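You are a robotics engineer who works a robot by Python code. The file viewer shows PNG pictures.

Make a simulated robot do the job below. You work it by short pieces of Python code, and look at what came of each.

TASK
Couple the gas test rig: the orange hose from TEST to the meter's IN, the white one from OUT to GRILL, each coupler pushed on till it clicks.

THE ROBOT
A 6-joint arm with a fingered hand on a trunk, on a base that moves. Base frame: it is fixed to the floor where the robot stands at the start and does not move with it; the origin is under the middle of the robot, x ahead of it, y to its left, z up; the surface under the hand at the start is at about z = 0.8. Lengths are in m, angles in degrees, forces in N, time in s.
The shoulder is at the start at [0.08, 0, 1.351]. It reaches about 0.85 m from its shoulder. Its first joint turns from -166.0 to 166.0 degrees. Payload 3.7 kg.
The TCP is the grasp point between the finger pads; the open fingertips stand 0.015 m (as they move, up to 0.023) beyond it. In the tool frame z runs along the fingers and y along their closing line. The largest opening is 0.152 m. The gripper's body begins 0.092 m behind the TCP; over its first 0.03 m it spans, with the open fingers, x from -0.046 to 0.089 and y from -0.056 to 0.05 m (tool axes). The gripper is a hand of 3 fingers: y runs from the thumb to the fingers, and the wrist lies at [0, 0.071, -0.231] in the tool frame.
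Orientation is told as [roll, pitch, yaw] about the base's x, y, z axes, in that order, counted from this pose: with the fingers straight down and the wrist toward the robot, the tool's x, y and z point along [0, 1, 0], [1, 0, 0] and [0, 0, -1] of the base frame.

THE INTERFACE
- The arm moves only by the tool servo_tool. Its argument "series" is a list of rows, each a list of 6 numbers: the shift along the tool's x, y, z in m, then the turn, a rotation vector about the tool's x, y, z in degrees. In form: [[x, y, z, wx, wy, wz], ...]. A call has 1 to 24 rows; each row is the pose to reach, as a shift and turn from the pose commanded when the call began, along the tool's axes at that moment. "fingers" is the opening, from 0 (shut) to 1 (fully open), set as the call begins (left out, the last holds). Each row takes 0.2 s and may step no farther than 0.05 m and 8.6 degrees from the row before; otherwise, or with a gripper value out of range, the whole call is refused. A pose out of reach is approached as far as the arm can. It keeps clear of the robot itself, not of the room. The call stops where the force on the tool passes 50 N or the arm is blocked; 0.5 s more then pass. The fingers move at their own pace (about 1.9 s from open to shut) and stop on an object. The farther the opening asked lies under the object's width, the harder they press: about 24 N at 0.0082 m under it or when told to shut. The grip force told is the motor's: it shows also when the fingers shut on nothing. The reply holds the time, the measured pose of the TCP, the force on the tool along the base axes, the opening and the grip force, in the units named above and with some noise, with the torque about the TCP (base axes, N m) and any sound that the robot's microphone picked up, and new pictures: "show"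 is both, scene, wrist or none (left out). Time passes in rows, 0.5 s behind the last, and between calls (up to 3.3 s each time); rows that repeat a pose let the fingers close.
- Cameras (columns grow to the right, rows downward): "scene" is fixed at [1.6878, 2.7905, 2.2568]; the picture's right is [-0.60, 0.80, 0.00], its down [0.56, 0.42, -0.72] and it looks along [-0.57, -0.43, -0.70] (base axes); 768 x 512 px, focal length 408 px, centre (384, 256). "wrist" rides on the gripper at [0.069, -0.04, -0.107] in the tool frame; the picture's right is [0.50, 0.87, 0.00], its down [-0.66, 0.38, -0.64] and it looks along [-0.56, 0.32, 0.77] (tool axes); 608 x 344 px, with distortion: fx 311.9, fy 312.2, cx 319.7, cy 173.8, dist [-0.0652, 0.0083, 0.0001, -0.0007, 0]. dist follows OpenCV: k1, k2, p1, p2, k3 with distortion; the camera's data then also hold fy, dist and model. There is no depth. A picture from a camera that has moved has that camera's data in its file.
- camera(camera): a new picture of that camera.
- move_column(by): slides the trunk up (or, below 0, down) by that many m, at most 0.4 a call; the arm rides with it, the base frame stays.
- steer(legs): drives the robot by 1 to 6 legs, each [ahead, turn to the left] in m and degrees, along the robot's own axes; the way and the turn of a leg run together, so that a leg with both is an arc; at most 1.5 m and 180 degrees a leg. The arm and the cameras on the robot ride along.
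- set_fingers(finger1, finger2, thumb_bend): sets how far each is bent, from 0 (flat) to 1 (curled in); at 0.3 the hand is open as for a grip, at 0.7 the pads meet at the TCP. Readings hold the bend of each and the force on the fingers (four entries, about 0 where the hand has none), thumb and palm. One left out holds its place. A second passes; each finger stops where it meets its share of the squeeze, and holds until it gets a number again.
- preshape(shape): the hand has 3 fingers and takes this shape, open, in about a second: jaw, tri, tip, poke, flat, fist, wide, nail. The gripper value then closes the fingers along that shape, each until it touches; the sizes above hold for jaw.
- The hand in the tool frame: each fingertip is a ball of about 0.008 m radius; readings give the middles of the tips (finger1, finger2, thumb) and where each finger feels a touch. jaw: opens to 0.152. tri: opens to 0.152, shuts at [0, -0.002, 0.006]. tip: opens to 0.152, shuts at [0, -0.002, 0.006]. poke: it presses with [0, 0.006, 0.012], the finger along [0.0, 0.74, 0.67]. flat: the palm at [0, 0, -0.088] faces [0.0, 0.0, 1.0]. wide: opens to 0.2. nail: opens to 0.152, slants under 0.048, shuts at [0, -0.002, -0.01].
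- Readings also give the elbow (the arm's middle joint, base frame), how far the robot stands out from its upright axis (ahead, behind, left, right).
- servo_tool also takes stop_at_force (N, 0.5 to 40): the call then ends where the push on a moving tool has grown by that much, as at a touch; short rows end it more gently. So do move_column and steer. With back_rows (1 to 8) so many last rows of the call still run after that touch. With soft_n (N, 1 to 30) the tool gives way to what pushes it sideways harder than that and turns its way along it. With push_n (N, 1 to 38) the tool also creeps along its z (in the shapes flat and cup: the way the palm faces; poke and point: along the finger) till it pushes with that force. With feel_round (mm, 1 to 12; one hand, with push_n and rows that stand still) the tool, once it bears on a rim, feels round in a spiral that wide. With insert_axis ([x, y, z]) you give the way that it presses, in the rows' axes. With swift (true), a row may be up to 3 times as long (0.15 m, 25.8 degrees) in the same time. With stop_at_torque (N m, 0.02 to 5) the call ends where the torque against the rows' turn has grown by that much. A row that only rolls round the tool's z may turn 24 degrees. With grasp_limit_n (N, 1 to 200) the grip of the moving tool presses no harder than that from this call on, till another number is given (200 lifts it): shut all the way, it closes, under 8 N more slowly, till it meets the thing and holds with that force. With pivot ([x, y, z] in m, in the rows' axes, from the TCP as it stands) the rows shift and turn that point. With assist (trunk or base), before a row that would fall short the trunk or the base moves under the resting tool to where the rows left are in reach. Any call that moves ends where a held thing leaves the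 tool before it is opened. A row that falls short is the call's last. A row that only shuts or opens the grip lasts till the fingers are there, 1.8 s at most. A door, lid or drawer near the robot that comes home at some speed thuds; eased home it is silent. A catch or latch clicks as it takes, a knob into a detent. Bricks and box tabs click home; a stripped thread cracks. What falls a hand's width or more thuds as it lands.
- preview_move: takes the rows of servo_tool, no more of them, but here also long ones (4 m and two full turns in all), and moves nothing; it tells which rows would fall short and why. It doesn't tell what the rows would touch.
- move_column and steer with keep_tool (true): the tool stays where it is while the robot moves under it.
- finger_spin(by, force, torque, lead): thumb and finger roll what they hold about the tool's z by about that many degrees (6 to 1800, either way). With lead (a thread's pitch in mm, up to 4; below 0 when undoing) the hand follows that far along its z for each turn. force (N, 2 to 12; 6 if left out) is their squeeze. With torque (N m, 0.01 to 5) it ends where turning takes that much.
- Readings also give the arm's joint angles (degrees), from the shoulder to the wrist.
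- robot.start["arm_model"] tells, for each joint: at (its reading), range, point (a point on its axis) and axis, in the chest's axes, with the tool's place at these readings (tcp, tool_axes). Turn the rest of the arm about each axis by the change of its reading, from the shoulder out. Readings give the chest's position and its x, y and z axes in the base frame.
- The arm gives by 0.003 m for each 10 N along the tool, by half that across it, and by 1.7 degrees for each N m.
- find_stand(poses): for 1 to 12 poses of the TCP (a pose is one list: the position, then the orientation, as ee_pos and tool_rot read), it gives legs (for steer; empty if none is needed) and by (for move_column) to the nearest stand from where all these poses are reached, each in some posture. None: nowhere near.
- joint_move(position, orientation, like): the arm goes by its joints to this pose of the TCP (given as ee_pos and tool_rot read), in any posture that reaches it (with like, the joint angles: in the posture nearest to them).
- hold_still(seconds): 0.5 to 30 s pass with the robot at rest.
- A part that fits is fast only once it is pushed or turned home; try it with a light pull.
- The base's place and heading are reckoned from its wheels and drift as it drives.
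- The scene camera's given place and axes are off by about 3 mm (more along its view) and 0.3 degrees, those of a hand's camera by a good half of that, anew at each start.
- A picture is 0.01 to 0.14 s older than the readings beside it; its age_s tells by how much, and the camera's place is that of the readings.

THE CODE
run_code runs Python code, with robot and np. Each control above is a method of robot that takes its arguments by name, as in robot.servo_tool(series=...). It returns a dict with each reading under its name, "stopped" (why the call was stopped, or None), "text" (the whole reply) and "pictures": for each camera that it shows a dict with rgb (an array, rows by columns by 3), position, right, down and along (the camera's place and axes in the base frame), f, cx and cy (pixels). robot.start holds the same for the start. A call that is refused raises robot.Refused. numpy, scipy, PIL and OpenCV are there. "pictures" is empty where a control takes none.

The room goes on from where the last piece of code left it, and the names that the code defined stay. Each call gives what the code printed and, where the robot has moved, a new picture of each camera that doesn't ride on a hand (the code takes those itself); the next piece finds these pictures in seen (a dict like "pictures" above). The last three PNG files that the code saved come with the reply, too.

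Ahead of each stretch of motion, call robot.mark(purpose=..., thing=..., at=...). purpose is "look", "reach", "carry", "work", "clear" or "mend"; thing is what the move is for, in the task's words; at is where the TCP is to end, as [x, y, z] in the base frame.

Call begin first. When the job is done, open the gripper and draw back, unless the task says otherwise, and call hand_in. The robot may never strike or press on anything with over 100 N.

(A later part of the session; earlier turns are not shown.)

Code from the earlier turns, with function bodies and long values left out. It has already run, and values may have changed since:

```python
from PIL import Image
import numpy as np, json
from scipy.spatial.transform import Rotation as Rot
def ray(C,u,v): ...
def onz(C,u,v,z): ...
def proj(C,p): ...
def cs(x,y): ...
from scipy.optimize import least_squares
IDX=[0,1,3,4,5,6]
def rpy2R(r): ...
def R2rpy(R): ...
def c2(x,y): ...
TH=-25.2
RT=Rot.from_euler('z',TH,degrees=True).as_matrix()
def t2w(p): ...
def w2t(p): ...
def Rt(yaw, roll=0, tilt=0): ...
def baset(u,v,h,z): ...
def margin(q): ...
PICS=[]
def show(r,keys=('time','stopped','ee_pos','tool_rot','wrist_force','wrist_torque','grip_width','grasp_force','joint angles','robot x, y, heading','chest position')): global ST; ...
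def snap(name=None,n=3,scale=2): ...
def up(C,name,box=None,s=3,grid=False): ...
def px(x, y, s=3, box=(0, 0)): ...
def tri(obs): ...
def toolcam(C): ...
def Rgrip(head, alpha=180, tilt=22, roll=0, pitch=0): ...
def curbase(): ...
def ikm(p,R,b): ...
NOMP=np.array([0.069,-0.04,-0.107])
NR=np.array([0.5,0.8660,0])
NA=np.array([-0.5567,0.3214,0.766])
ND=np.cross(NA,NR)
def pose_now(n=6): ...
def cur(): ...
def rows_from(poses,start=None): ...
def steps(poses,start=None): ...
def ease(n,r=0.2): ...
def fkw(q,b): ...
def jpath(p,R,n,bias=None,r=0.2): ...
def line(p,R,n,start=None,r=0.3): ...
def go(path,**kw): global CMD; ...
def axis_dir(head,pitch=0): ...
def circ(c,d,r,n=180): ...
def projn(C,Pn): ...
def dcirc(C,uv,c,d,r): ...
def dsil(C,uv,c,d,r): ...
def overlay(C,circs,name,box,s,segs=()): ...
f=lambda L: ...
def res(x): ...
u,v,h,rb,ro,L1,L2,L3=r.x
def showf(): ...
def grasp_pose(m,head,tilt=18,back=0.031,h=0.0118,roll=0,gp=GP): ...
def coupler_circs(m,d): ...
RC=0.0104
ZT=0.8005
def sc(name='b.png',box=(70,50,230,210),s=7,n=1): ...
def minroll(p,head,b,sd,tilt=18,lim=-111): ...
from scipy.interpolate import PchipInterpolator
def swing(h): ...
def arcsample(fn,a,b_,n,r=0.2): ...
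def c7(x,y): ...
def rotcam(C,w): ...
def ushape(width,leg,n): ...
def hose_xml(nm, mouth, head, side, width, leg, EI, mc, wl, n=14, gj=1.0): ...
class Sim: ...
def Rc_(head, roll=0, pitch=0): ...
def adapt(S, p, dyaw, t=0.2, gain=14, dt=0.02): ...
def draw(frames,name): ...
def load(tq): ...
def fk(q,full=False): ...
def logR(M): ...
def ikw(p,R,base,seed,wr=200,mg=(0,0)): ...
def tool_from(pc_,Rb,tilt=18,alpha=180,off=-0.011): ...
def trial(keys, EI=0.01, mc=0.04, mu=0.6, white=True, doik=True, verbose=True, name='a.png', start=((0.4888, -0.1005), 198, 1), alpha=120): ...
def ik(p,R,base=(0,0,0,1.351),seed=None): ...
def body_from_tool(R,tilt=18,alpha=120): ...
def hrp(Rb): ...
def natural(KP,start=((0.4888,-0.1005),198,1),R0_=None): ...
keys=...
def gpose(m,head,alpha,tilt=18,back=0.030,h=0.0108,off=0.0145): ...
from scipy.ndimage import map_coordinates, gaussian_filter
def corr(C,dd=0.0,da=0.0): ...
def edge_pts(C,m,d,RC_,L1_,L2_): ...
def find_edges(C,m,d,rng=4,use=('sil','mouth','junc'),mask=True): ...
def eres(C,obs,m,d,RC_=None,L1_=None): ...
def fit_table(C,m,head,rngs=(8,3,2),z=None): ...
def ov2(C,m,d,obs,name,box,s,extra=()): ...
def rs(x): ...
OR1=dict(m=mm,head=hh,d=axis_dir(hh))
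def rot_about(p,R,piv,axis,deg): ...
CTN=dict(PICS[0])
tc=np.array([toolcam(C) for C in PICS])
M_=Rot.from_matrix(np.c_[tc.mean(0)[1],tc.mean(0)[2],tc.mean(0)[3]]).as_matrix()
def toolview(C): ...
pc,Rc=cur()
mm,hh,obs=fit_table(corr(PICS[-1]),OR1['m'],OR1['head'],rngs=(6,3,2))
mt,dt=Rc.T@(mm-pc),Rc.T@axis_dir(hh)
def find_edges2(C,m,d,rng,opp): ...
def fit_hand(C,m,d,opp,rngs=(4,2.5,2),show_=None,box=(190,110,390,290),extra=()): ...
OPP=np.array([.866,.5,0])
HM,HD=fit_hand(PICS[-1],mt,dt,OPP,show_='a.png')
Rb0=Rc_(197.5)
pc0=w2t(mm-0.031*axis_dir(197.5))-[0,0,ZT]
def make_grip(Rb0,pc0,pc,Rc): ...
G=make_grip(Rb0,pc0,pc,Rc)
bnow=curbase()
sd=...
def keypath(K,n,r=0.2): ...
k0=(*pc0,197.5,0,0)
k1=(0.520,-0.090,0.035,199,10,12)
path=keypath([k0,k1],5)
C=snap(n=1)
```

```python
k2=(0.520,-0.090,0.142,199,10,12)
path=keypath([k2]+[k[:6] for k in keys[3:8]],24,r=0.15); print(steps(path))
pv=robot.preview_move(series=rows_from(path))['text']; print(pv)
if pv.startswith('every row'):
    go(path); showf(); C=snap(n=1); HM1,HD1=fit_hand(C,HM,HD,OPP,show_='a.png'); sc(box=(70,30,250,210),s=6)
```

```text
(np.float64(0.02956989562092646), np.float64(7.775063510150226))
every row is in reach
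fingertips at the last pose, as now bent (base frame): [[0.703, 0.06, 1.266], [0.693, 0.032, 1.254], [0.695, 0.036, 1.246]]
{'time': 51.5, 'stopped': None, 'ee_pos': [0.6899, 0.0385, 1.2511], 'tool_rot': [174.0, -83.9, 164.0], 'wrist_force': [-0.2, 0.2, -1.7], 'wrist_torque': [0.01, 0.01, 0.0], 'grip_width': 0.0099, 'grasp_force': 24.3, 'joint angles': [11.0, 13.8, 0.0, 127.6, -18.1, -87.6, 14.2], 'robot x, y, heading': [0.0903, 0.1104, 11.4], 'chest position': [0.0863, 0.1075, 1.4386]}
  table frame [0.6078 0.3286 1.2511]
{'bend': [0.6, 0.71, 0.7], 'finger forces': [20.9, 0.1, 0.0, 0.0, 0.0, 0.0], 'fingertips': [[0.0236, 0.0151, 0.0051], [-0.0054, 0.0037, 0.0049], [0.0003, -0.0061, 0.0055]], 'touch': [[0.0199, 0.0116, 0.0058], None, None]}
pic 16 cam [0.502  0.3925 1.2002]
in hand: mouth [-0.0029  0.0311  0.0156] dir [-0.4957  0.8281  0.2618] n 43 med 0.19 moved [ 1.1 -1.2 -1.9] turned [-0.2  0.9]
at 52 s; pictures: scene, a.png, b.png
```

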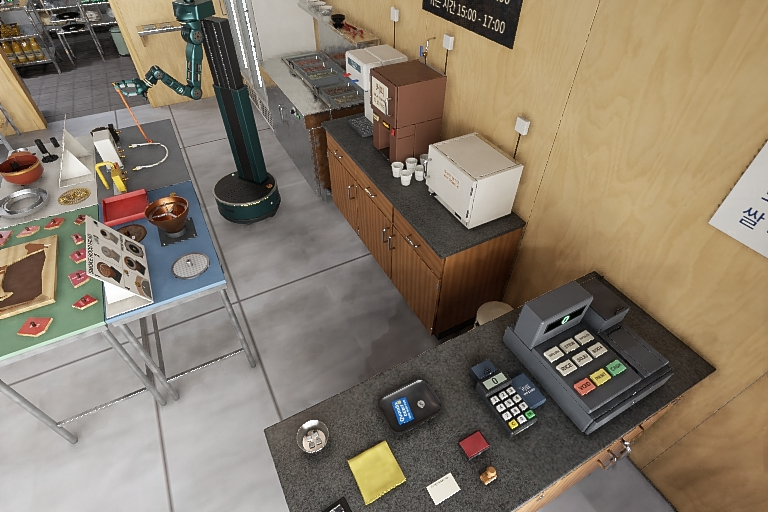

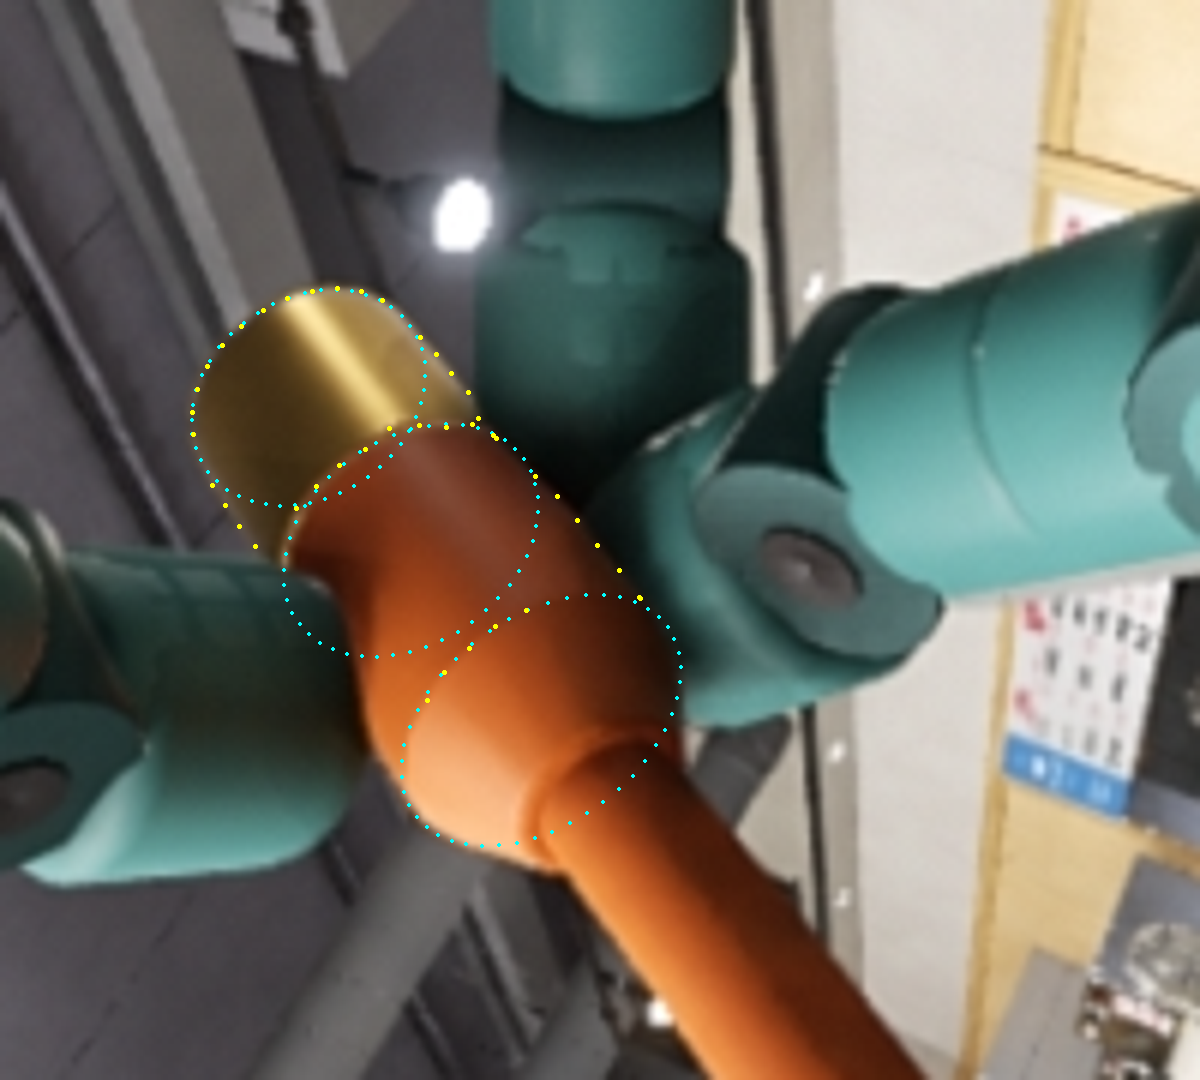

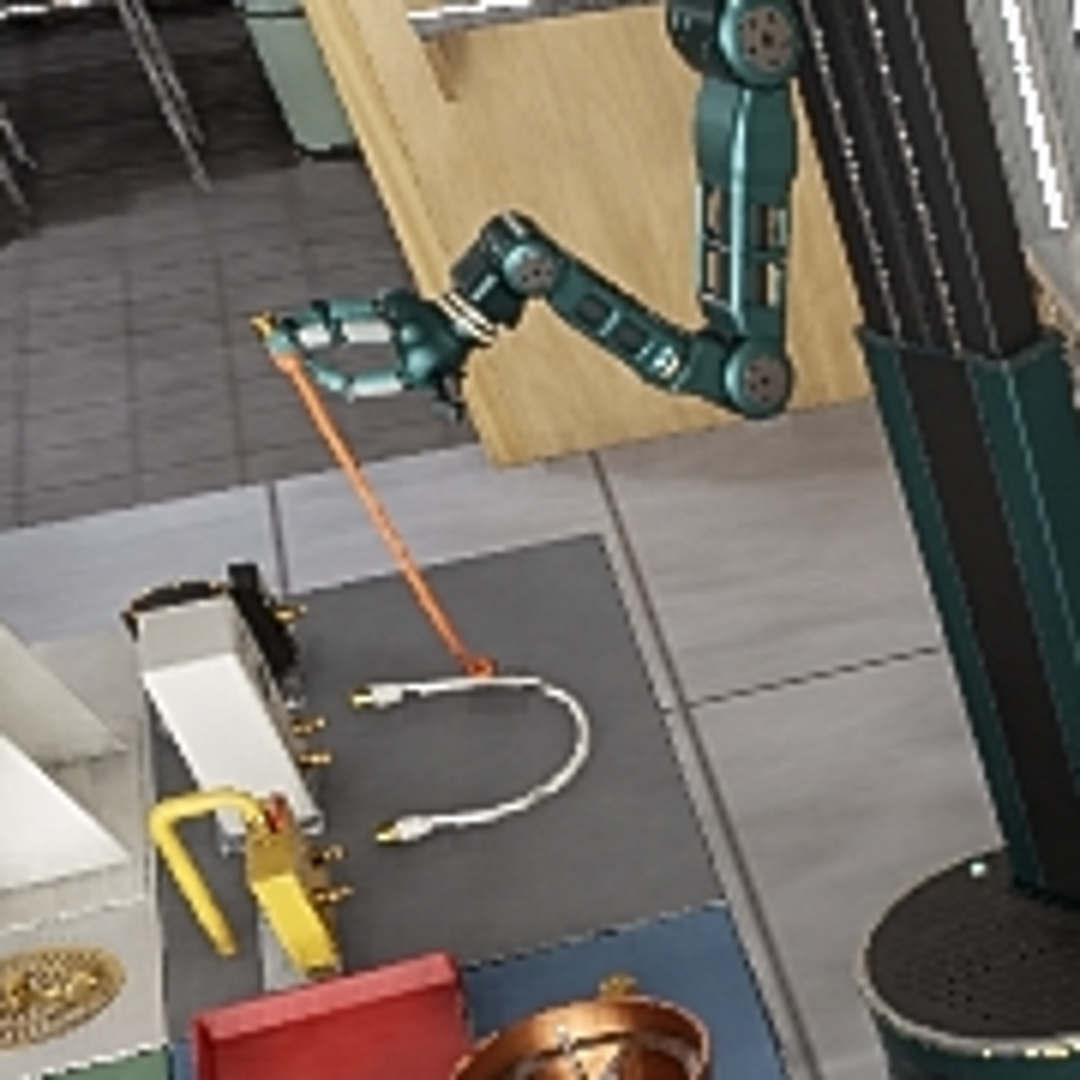

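```python
bnow=curbase(); bt=w2t([bnow[0],bnow[1],0]); tgt=np.array([0.128,0.51]); dv_=tgt-bt[:2]; hd=np.degrees(np.arctan2(dv_[1],dv_[0])); L=np.linalg.norm(dv_)
legs=[[0,round(hd-(bnow[2]-TH),1)],[round(L,3),0],[0,round(-hd+2,1)]]; print(legs)
show(robot.steer(legs=legs,keep_tool=True)); showf()
bnow=curbase(); print(w2t([bnow[0],bnow[1],0]),bnow[2]-TH)
C=snap(n=1); HM1,HD1=fit_hand(C,HM1,HD1,OPP); sc(box=(70,30,280,240),s=5)
```

```text
[[0, np.float64(39.1)], [np.float64(0.388), 0], [0, np.float64(-73.7)]]
{'time': 76.2, 'stopped': None, 'ee_pos': [0.6885, 0.0331, 1.2521], 'tool_rot': [173.2, -83.9, 164.6], 'wrist_force': [-0.3, 0.7, -2.1], 'wrist_torque': [-0.03, -0.01, 0.02], 'grip_width': 0.01, 'grasp_force': 24.0, 'joint angles': [53.2, 8.1, 0.0, 136.4, 43.3, -100.1, -27.9], 'robot x, y, heading': [0.3349, 0.4063, -23.0], 'chest position': [0.3325, 0.4078, 1.4373]}
  table frame [0.6089 0.3231 1.2521]
{'bend': [0.6, 0.71, 0.7], 'finger forces': [19.8, 0.0, 0.0, 0.0, 0.0, 0.0], 'fingertips': [[0.0236, 0.0151, 0.0051], [-0.0054, 0.0037, 0.0049], [0.0003, -0.0061, 0.0055]], 'touch': [[0.0203, 0.0106, 0.0058], None, None]}
[0.1272 0.5106 0.    ] 2.1999999999999993
pic 17 cam [0.5044 0.3872 1.2018]
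in hand: mouth [-0.0033  0.0304  0.0161] dir [-0.5196  0.8145  0.2583] n 43 med 0.15 moved [-0.5 -0.7  0.5] turned [-1.6  0.2]
at 76 s; pictures: scene, b.png
```

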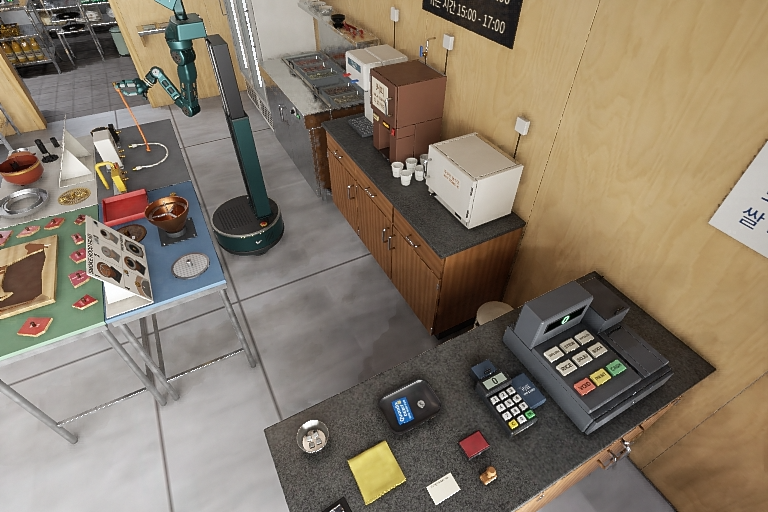

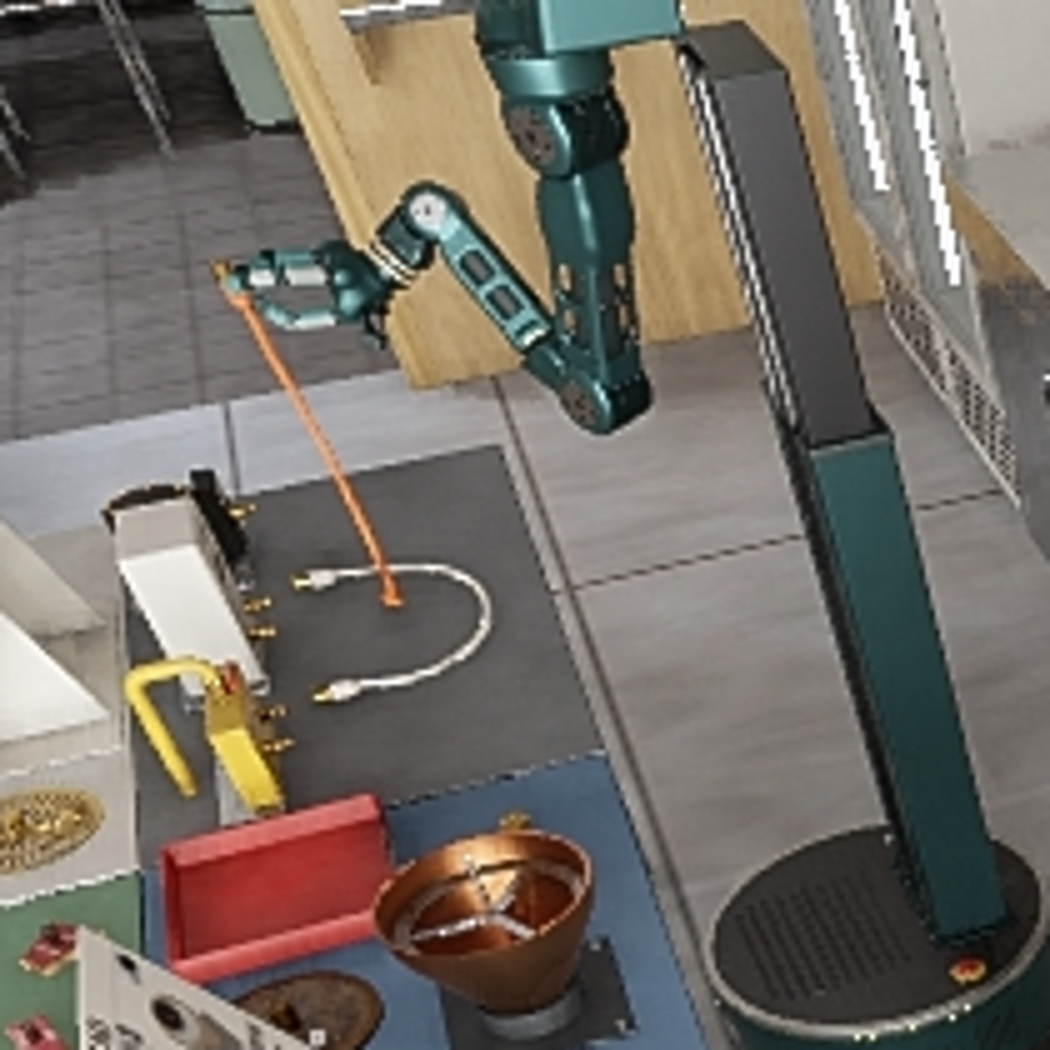

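```python
def camat(p,R):
    D=corr(CTN); return dict(D,position=p+R@D['position'],right=R@D['right'],down=R@D['down'],along=R@D['along'])
def flip(uv): return np.array([607.5-uv[0],343.5-uv[1]])
TEST0=t2w([0.736,0.58,0.856])
for k in [(0.60,0.49,0.26,340,55,37),(0.62,0.55,0.14,352,30,22),(0.63,0.555,0.12,354,24,14),(0.665,0.58,0.07,360,10,6),(0.68,0.58,0.056,360,4,0)]:
    p,R=G(k[:3],Rc_(*k[3:6])); D=camat(p,R); print(k,'cam',w2t(D['position']),'port at',flip(proj(D,TEST0)).round(),ik(p,R,curbase(),ST['joint angles'])[0][IDX].round())
pc,Rc=cur(); pk,Rk=G(keys[7][:3],Rc_(*keys[7][3:6])); ktop=(*(np.array(keys[7][:3])+w2t(pc-pk)),*keys[7][3:6])
path=keypath([ktop,keys[11][:6],keys[12][:6],(0.625,0.55,0.13,353,26,17)],20,r=0.2); print(steps(path))
pv=robot.preview_move(series=rows_from(path))['text']; print(pv)
if pv.startswith('every row'):
    go(path); showf(); C=snap(n=1); HM1,HD1=fit_hand(C,HM1,HD1,OPP); up(C,'a.png'); sc()
```

```text
(0.6, 0.49, 0.26, 340, 55, 37) cam [0.464  0.4825 1.0604] port at [428. 392.] [  36.   -1.  120.   34. -107.  -46.]
(0.62, 0.55, 0.14, 352, 30, 22) cam [0.4921 0.5511 0.9873] port at [270. 267.] [  10.    2.  106.    6. -104.  -31.]
(0.63, 0.555, 0.12, 354, 24, 14) cam [0.5106 0.5604 0.9857] port at [239. 239.] [   5.    9.   98.    1. -111.  -28.]
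(0.665, 0.58, 0.07, 360, 10, 6) cam [0.556  0.5954 0.9506] port at [229. 173.] [  -6.   22.   71.  -12. -107.  -22.]
(0.68, 0.58, 0.056, 360, 4, 0) cam [0.58   0.6048 0.9455] port at [223. 155.] [  -8.   33.   50.  -16. -104.  -18.]
(np.float64(0.025965304724511706), np.float64(5.192074549621632))
every row is in reach
fingertips at the last pose, as now bent (base frame): [[0.803, 0.243, 0.936], [0.794, 0.214, 0.927], [0.787, 0.219, 0.922]]
{'time': 80.8, 'stopped': None, 'ee_pos': [0.7892, 0.2198, 0.9295], 'tool_rot': [3.1, -40.1, -2.1], 'wrist_force': [-0.1, -0.3, -0.4], 'wrist_torque': [0.03, 0.01, 0.0], 'grip_width': 0.01, 'grasp_force': 24.3, 'joint angles': [7.1, 6.4, 0.0, 102.0, 2.2, -109.3, -29.1], 'robot x, y, heading': [0.3348, 0.4063, -22.9], 'chest position': [0.3327, 0.4079, 1.4373]}
  table frame [0.6205 0.5349 0.9295]
{'bend': [0.6, 0.71, 0.7], 'finger forces': [19.5, 0.0, 0.0, 0.0, 0.1, 0.0], 'fingertips': [[0.0236, 0.0151, 0.0051], [-0.0054, 0.0037, 0.0049], [0.0003, -0.0061, 0.0055]], 'touch': [[0.0201, 0.0115, 0.0056], None, None]}
pic 18 cam [0.5032 0.5517 0.989 ]
in hand: mouth [-0.0044  0.0312  0.0182] dir [-0.5189  0.8178  0.2486] n 40 med 0.16 moved [-1.   0.8  2.1] turned [0.1 0.6]
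at 81 s; pictures: scene, a.png, b.png
```

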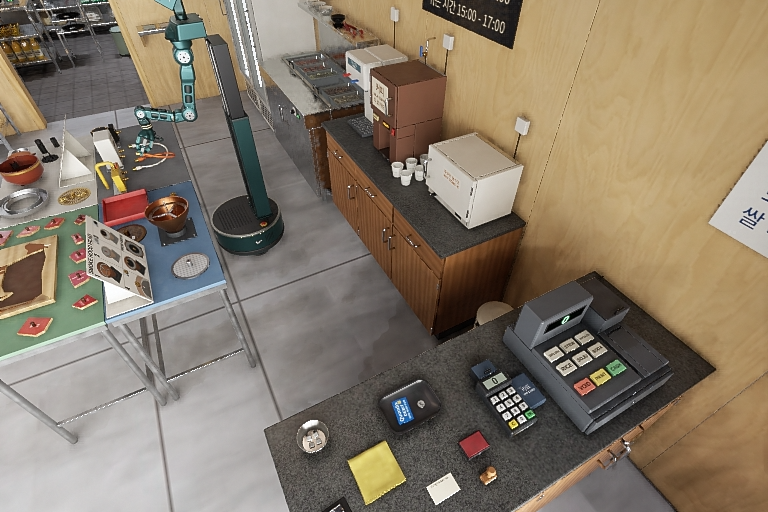

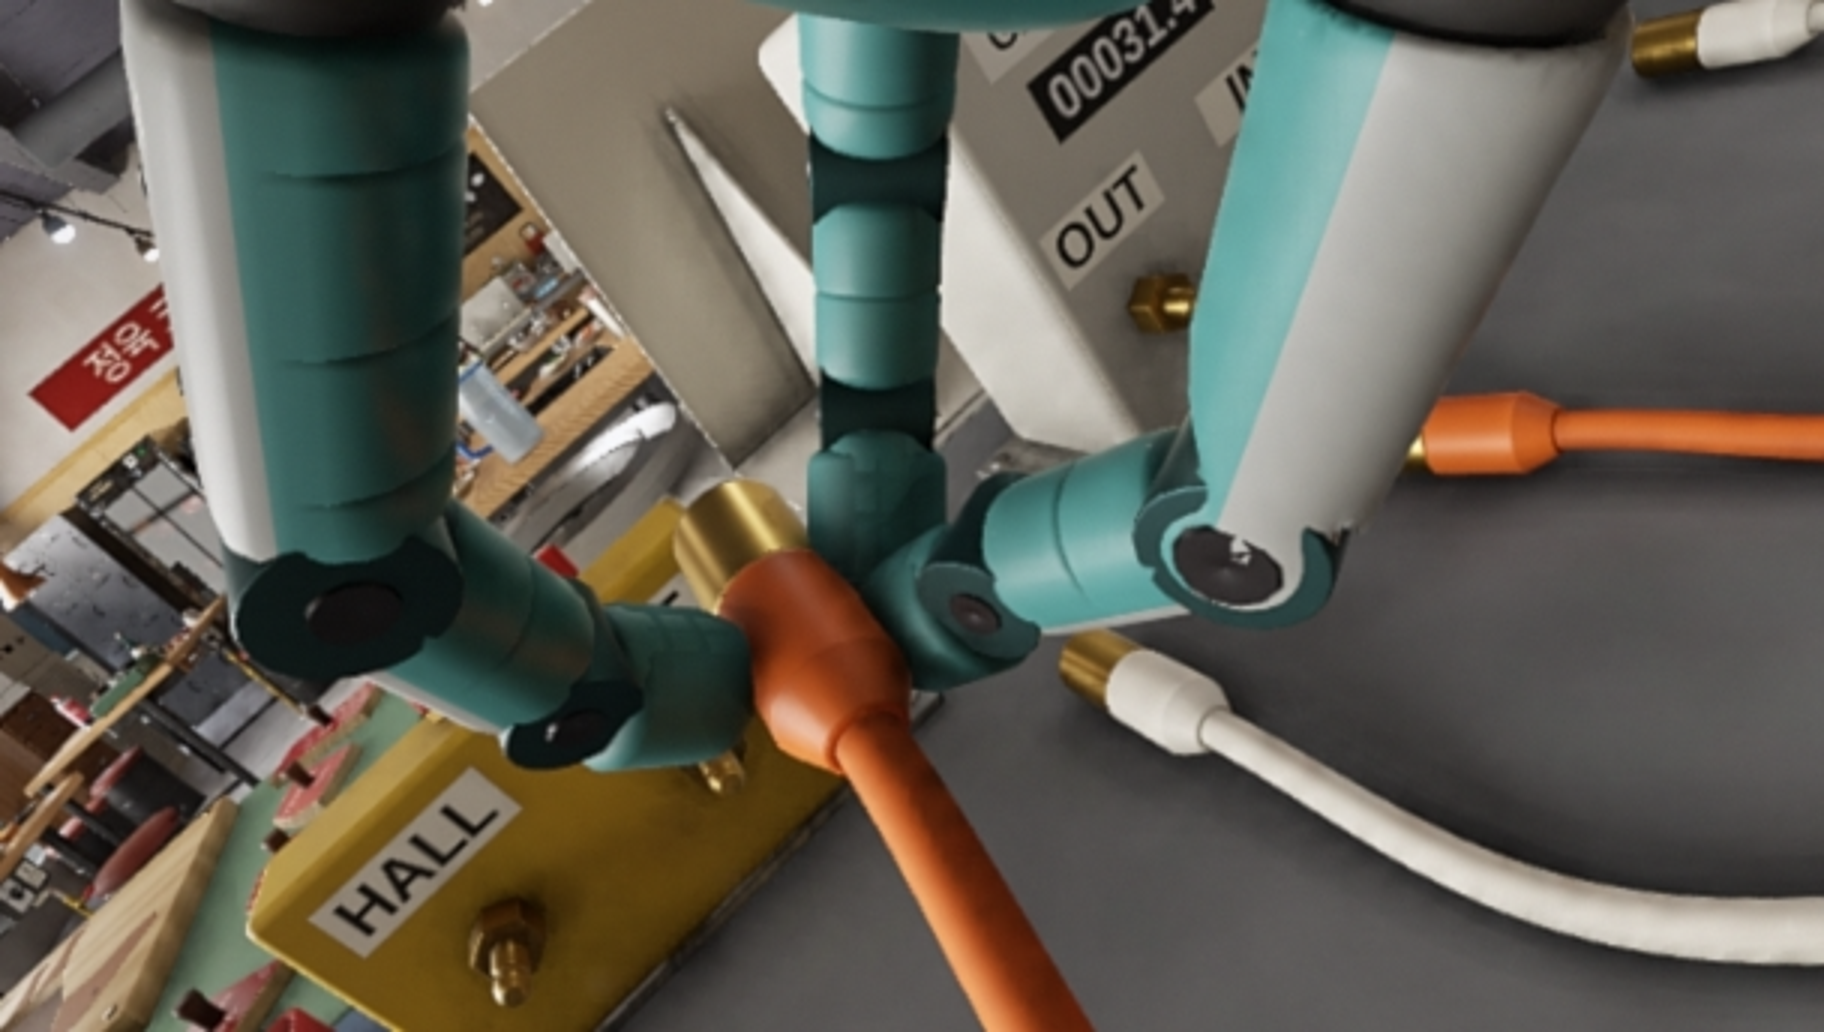

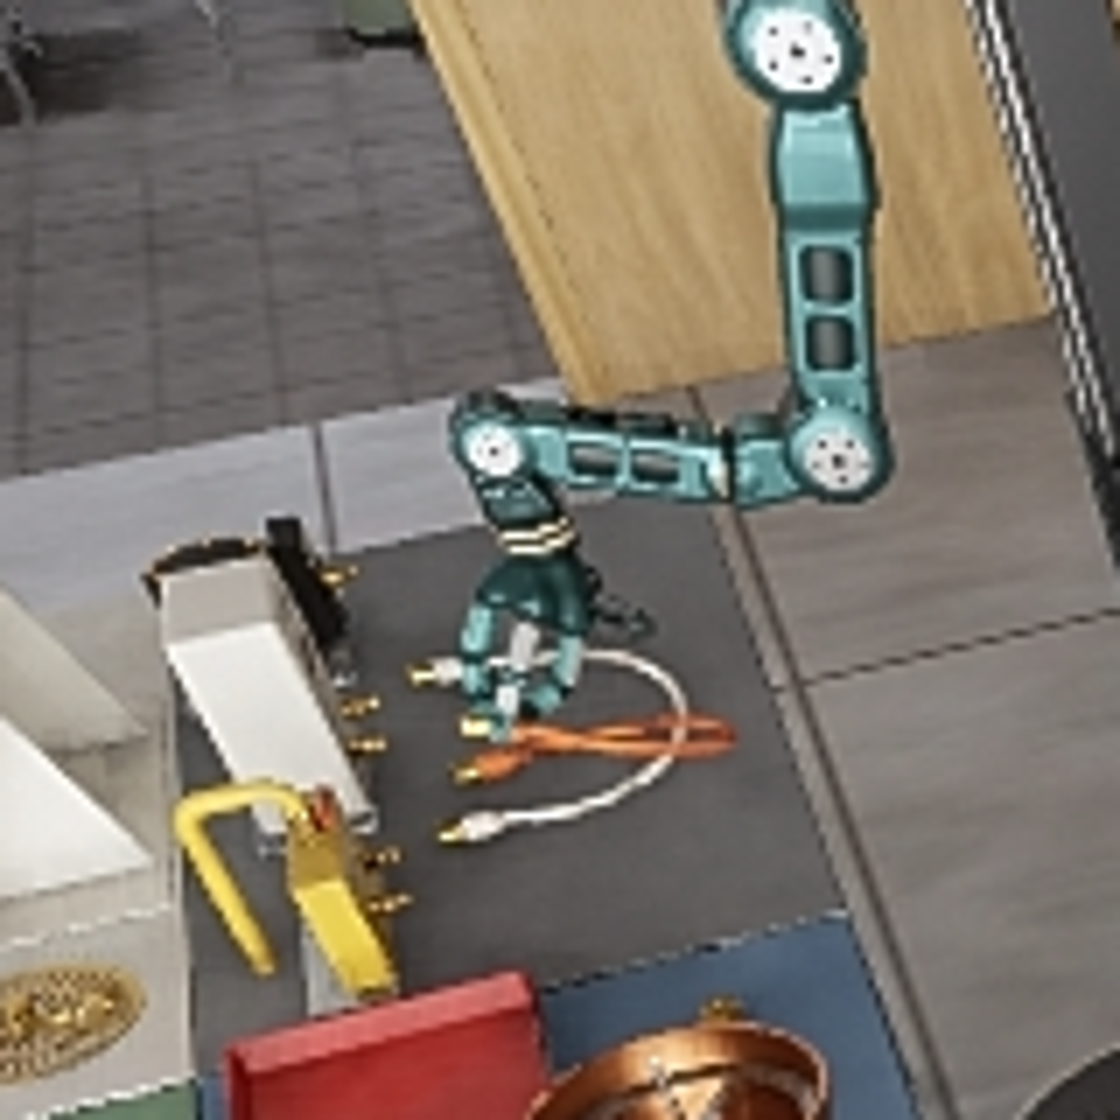

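```python
C=corr(PICS[18])
for z in (0.852,0.856,0.86):
    print(z,'hall tip',w2t(onz(C,*px(510,992),z)),'test tip',w2t(onz(C,*px(729,783),z)),'hall hex',w2t(onz(C,*px(507,945),z)),'out hex',w2t(onz(C,*px(1172,303),z)))
print('plate edge',[w2t(onz(C,*px(*a),0.8045)) for a in ((600,1030),(940,700))])
print('or2',[w2t(onz(C,*px(*a),0.811)) for a in ((1425,437),(1560,428),(1820,438))],'w2',[w2t(onz(C,*px(*a),0.811)) for a in ((1075,660),(1212,728))],'w1',w2t(onz(C,*px(1637,45),0.811)))
up(PICS[18],'a.png',(130,230,270,344),9);
```

```text
0.852 hall tip [0.7444 0.6691 0.852 ] test tip [0.7419 0.5868 0.852 ] hall hex [0.7655 0.6686 0.852 ] out hex [0.7605 0.3744 0.852 ]
0.856 hall tip [0.7374 0.6658 0.856 ] test tip [0.735  0.5859 0.856 ] hall hex [0.7579 0.6652 0.856 ] out hex [0.7531 0.3795 0.856 ]
0.86 hall tip [0.7305 0.6624 0.86  ] test tip [0.7281 0.5849 0.86  ] hall hex [0.7504 0.6619 0.86  ] out hex [0.7457 0.3847 0.86  ]
plate edge [array([0.7694, 0.6753, 0.8045]), array([0.7642, 0.5235, 0.8045])]
or2 [array([0.6756, 0.3829, 0.811 ]), array([0.6435, 0.3738, 0.811 ]), array([0.5924, 0.3683, 0.811 ])] w2 [array([0.7202, 0.4903, 0.811 ]), array([0.6651, 0.4888, 0.811 ])] w1 [0.7208 0.1665 0.811 ]
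at 81 s; pictures: a.png
```

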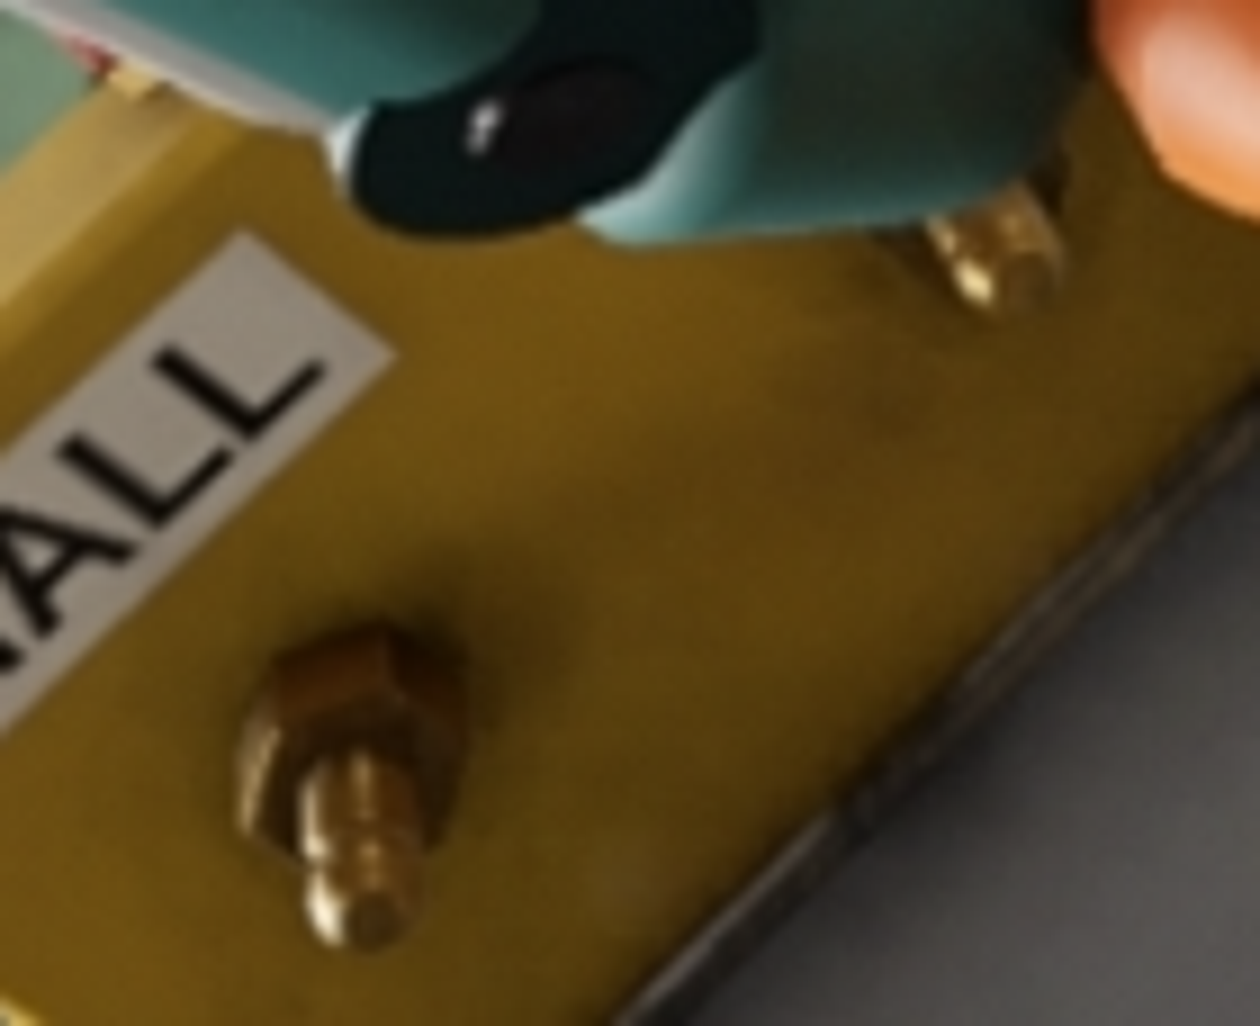

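```python
def pose_for(M,head,roll,HM_,HD_,pitch=0):
    d=axis_dir(head,pitch); zt=np.array([0,0,1.])-HD_*HD_[2]; zt/=np.linalg.norm(zt); Ft=np.c_[HD_,np.cross(zt,HD_),zt]
    zw=np.array([0,0,-1.])+d*d[2]; zw/=np.linalg.norm(zw); zw=Rot.from_rotvec(d*np.radians(roll)).as_matrix()@zw; Fw=np.c_[d,np.cross(zw,d),zw]
    R=Fw@Ft.T; return np.array(M)-R@HM_,R
b=curbase()
for sz in (1.38,1.40,1.42):
  for roll in (0,6):
    out=[]
    for uu in (0.695,0.71,0.735,0.76):
        p,R=pose_for(t2w([uu,0.586,0.856]),-2,roll,HM1,HD1); q,e_=ik(p,R,b[:3]+(sz,),ST['joint angles']); out.append(f'q4 {q[3]:.0f} q6 {q[5]:.0f} e{e_:.0f}')
    print(sz,roll,out,(RT.T@R[:,2]).round(2))
```

```text
1.38 0 ['q4 61 q6 -115 e22', 'q4 56 q6 -115 e13', 'q4 50 q6 -114 e0', 'q4 33 q6 -106 e0'] [ 0.25 -0.01 -0.97]
1.38 6 ['q4 66 q6 -115 e20', 'q4 61 q6 -115 e11', 'q4 54 q6 -114 e0', 'q4 39 q6 -106 e0'] [ 0.25  0.09 -0.96]
1.4 0 ['q4 61 q6 -115 e7', 'q4 57 q6 -115 e0', 'q4 44 q6 -109 e0', 'q4 14 q6 -93 e0'] [ 0.25 -0.01 -0.97]
1.4 6 ['q4 64 q6 -115 e5', 'q4 59 q6 -114 e0', 'q4 48 q6 -109 e0', 'q4 28 q6 -99 e0'] [ 0.25  0.09 -0.96]
1.42 0 ['q4 58 q6 -113 e0', 'q4 51 q6 -110 e0', 'q4 35 q6 -102 e0', 'q4 14 q6 -90 e7'] [ 0.25 -0.01 -0.97]
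1.42 6 ['q4 60 q6 -112 e0', 'q4 54 q6 -109 e0', 'q4 40 q6 -103 e0', 'q4 14 q6 -88 e4'] [ 0.25  0.09 -0.96]
at 81 s; pictures: none, as the robot has not moved
```

```python
robot.mark(purpose='carry',thing='orange hose coupler to TEST',at=pose_for(t2w([0.705,0.586,0.856]),-2,7,HM1,HD1)[0].tolist())
p,R=pose_for(t2w([0.705,0.586,0.856+0.031]),-2,7,HM1,HD1)
path=jpath(p,R,9); print(steps(path))
pv=robot.preview_move(series=rows_from(path))['text']; print(pv)
if pv.startswith('every row'):
    go(path); C=snap(n=1); up(C,'b.png',(130,100,370,320),5)
    show(robot.move_column(by=-0.031)); showf(); C=snap(n=1); HM1,HD1=fit_hand(C,HM1,HD1,OPP); up(C,'a.png',(130,80,370,300),5)
```

```text
goal q [  -6.   31.    0.   60.  -11. -113.  -23.] err 0.0
(np.float64(0.013239291843686118), np.float64(3.3190508503387233))
every row is in reach
fingertips at the last pose, as now bent (base frame): [[0.865, 0.256, 0.894], [0.856, 0.226, 0.892], [0.847, 0.231, 0.89]]
{'time': 83.1, 'stopped': None, 'ee_pos': [0.8514, 0.2311, 0.896], 'tool_rot': [-1.7, -16.3, 4.6], 'wrist_force': [-0.2, 0.0, -0.8], 'wrist_torque': [0.01, -0.06, -0.01], 'grip_width': 0.01, 'grasp_force': 23.8, 'joint angles': [-5.8, 31.1, 0.0, 60.7, -10.7, -113.1, -23.1], 'robot x, y, heading': [0.3348, 0.4063, -22.9], 'chest position': [0.3324, 0.4079, 1.4373]}
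  table frame [0.672  0.5716 0.896 ]
pic 19 cam [0.5789 0.6008 0.9834]
{'time': 84.1, 'stopped': None, 'ee_pos': [0.8523, 0.2317, 0.8645], 'tool_rot': [-1.7, -16.3, 4.6], 'wrist_force': [0.5, 0.4, -0.7], 'wrist_torque': [0.01, 0.01, -0.06], 'grip_width': 0.01, 'grasp_force': 24.1, 'joint angles': [-5.9, 31.0, 0.0, 60.7, -10.6, -113.0, -23.0], 'robot x, y, heading': [0.3349, 0.4063, -22.9], 'chest position': [0.3317, 0.4074, 1.4068]}
  table frame [0.6725 0.5725 0.8645]
{'bend': [0.6, 0.71, 0.7], 'finger forces': [19.5, 0.0, 0.0, 0.0, 0.0, 0.1], 'fingertips': [[0.0236, 0.0151, 0.0051], [-0.0054, 0.0037, 0.0049], [0.0003, -0.0061, 0.0055]], 'touch': [[0.0196, 0.0109, 0.0062], None, None]}
pic 20 cam [0.5775 0.601  0.9526]
in hand: mouth [-0.0037  0.0302  0.0161] dir [-0.5342  0.8114  0.2373] n 36 med 0.2 moved [ 0.7 -1.  -2.1] turned [-0.9  0.7]
at 85 s; pictures: scene, b.png, a.png
```

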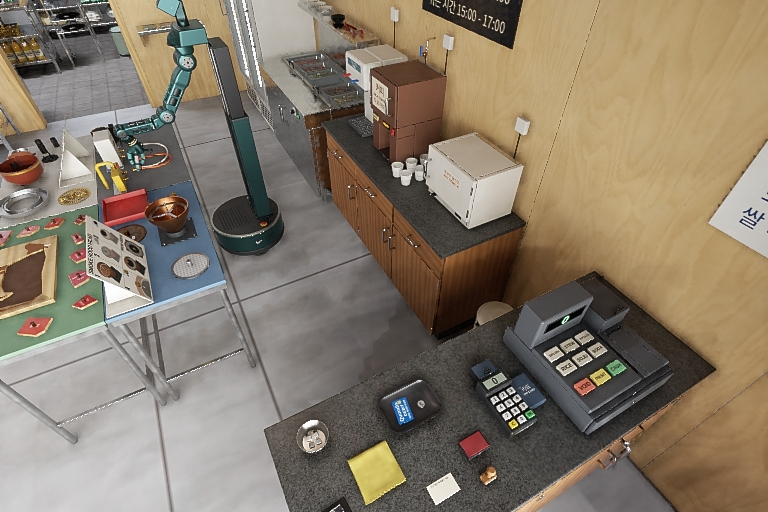

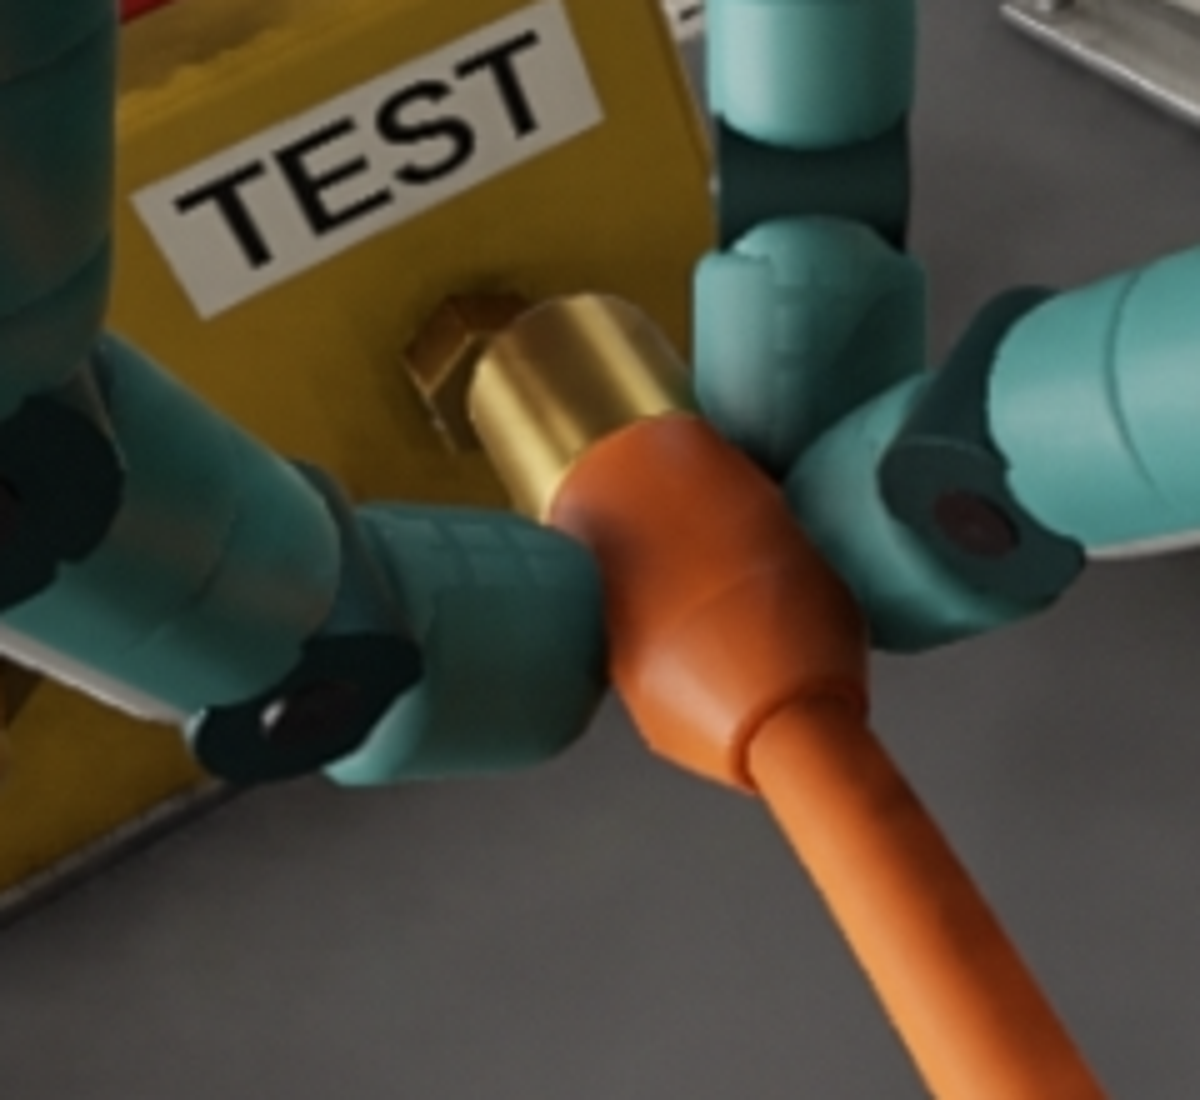

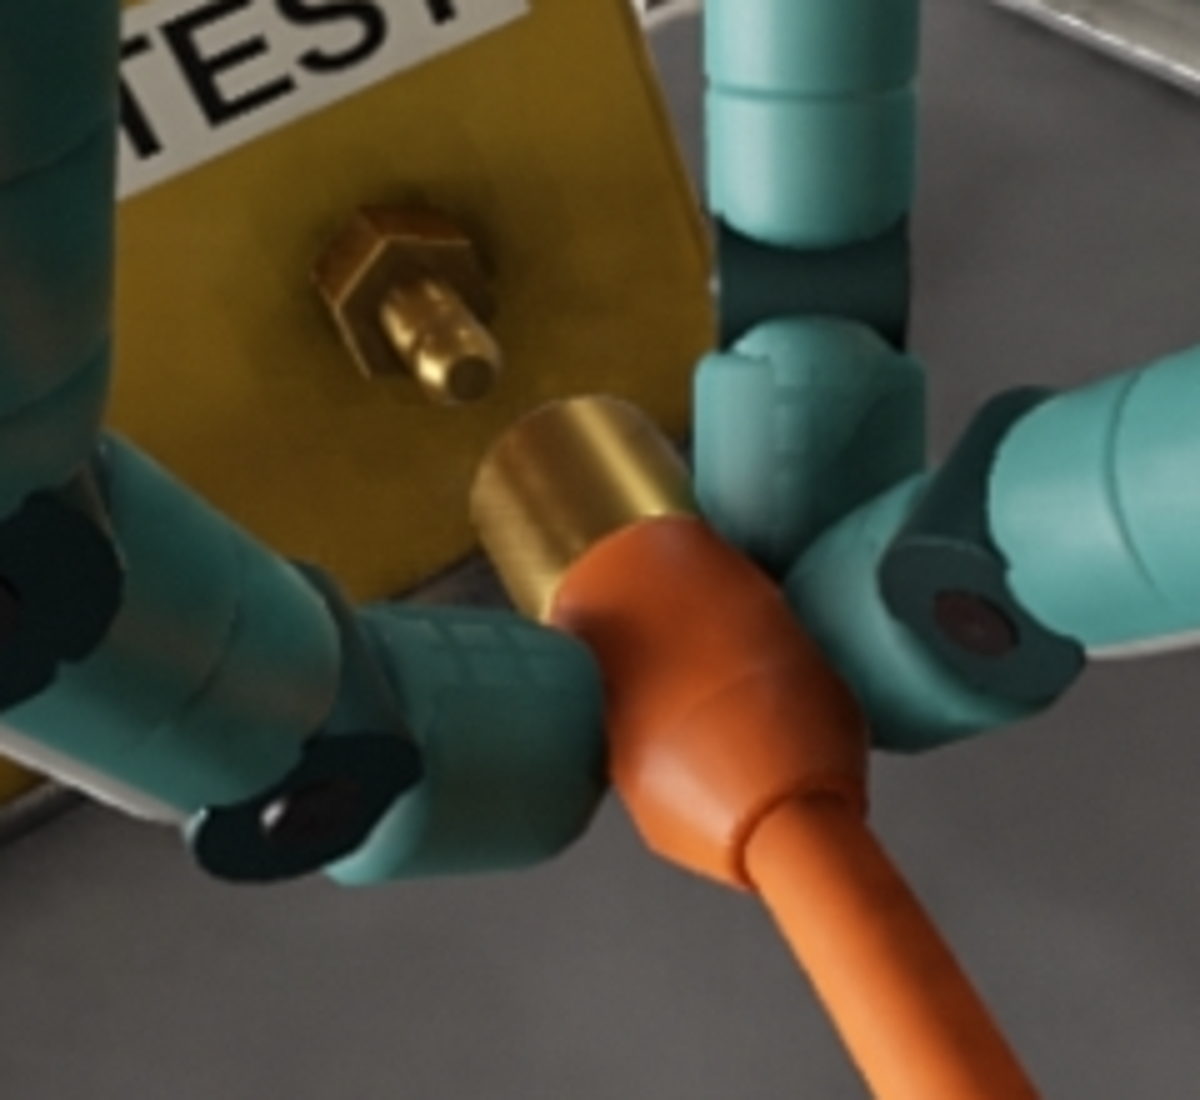

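```python
def upg(C,name,box,s,gamma=0.7):
    im=Image.fromarray((255*(C['rgb'][::-1,::-1]/255.)**gamma).astype(np.uint8)).crop(box); im=im.resize((im.width*s,im.height*s),Image.BICUBIC); im.save(name)
upg(PICS[20],'a.png',(180,105,250,175),14); upg(PICS[19],'b.png',(150,90,400,200),6); upg(PICS[18],'c.png',(90,200,330,344),6)
```

```text
at 85 s; pictures: a.png, b.png, c.png
```

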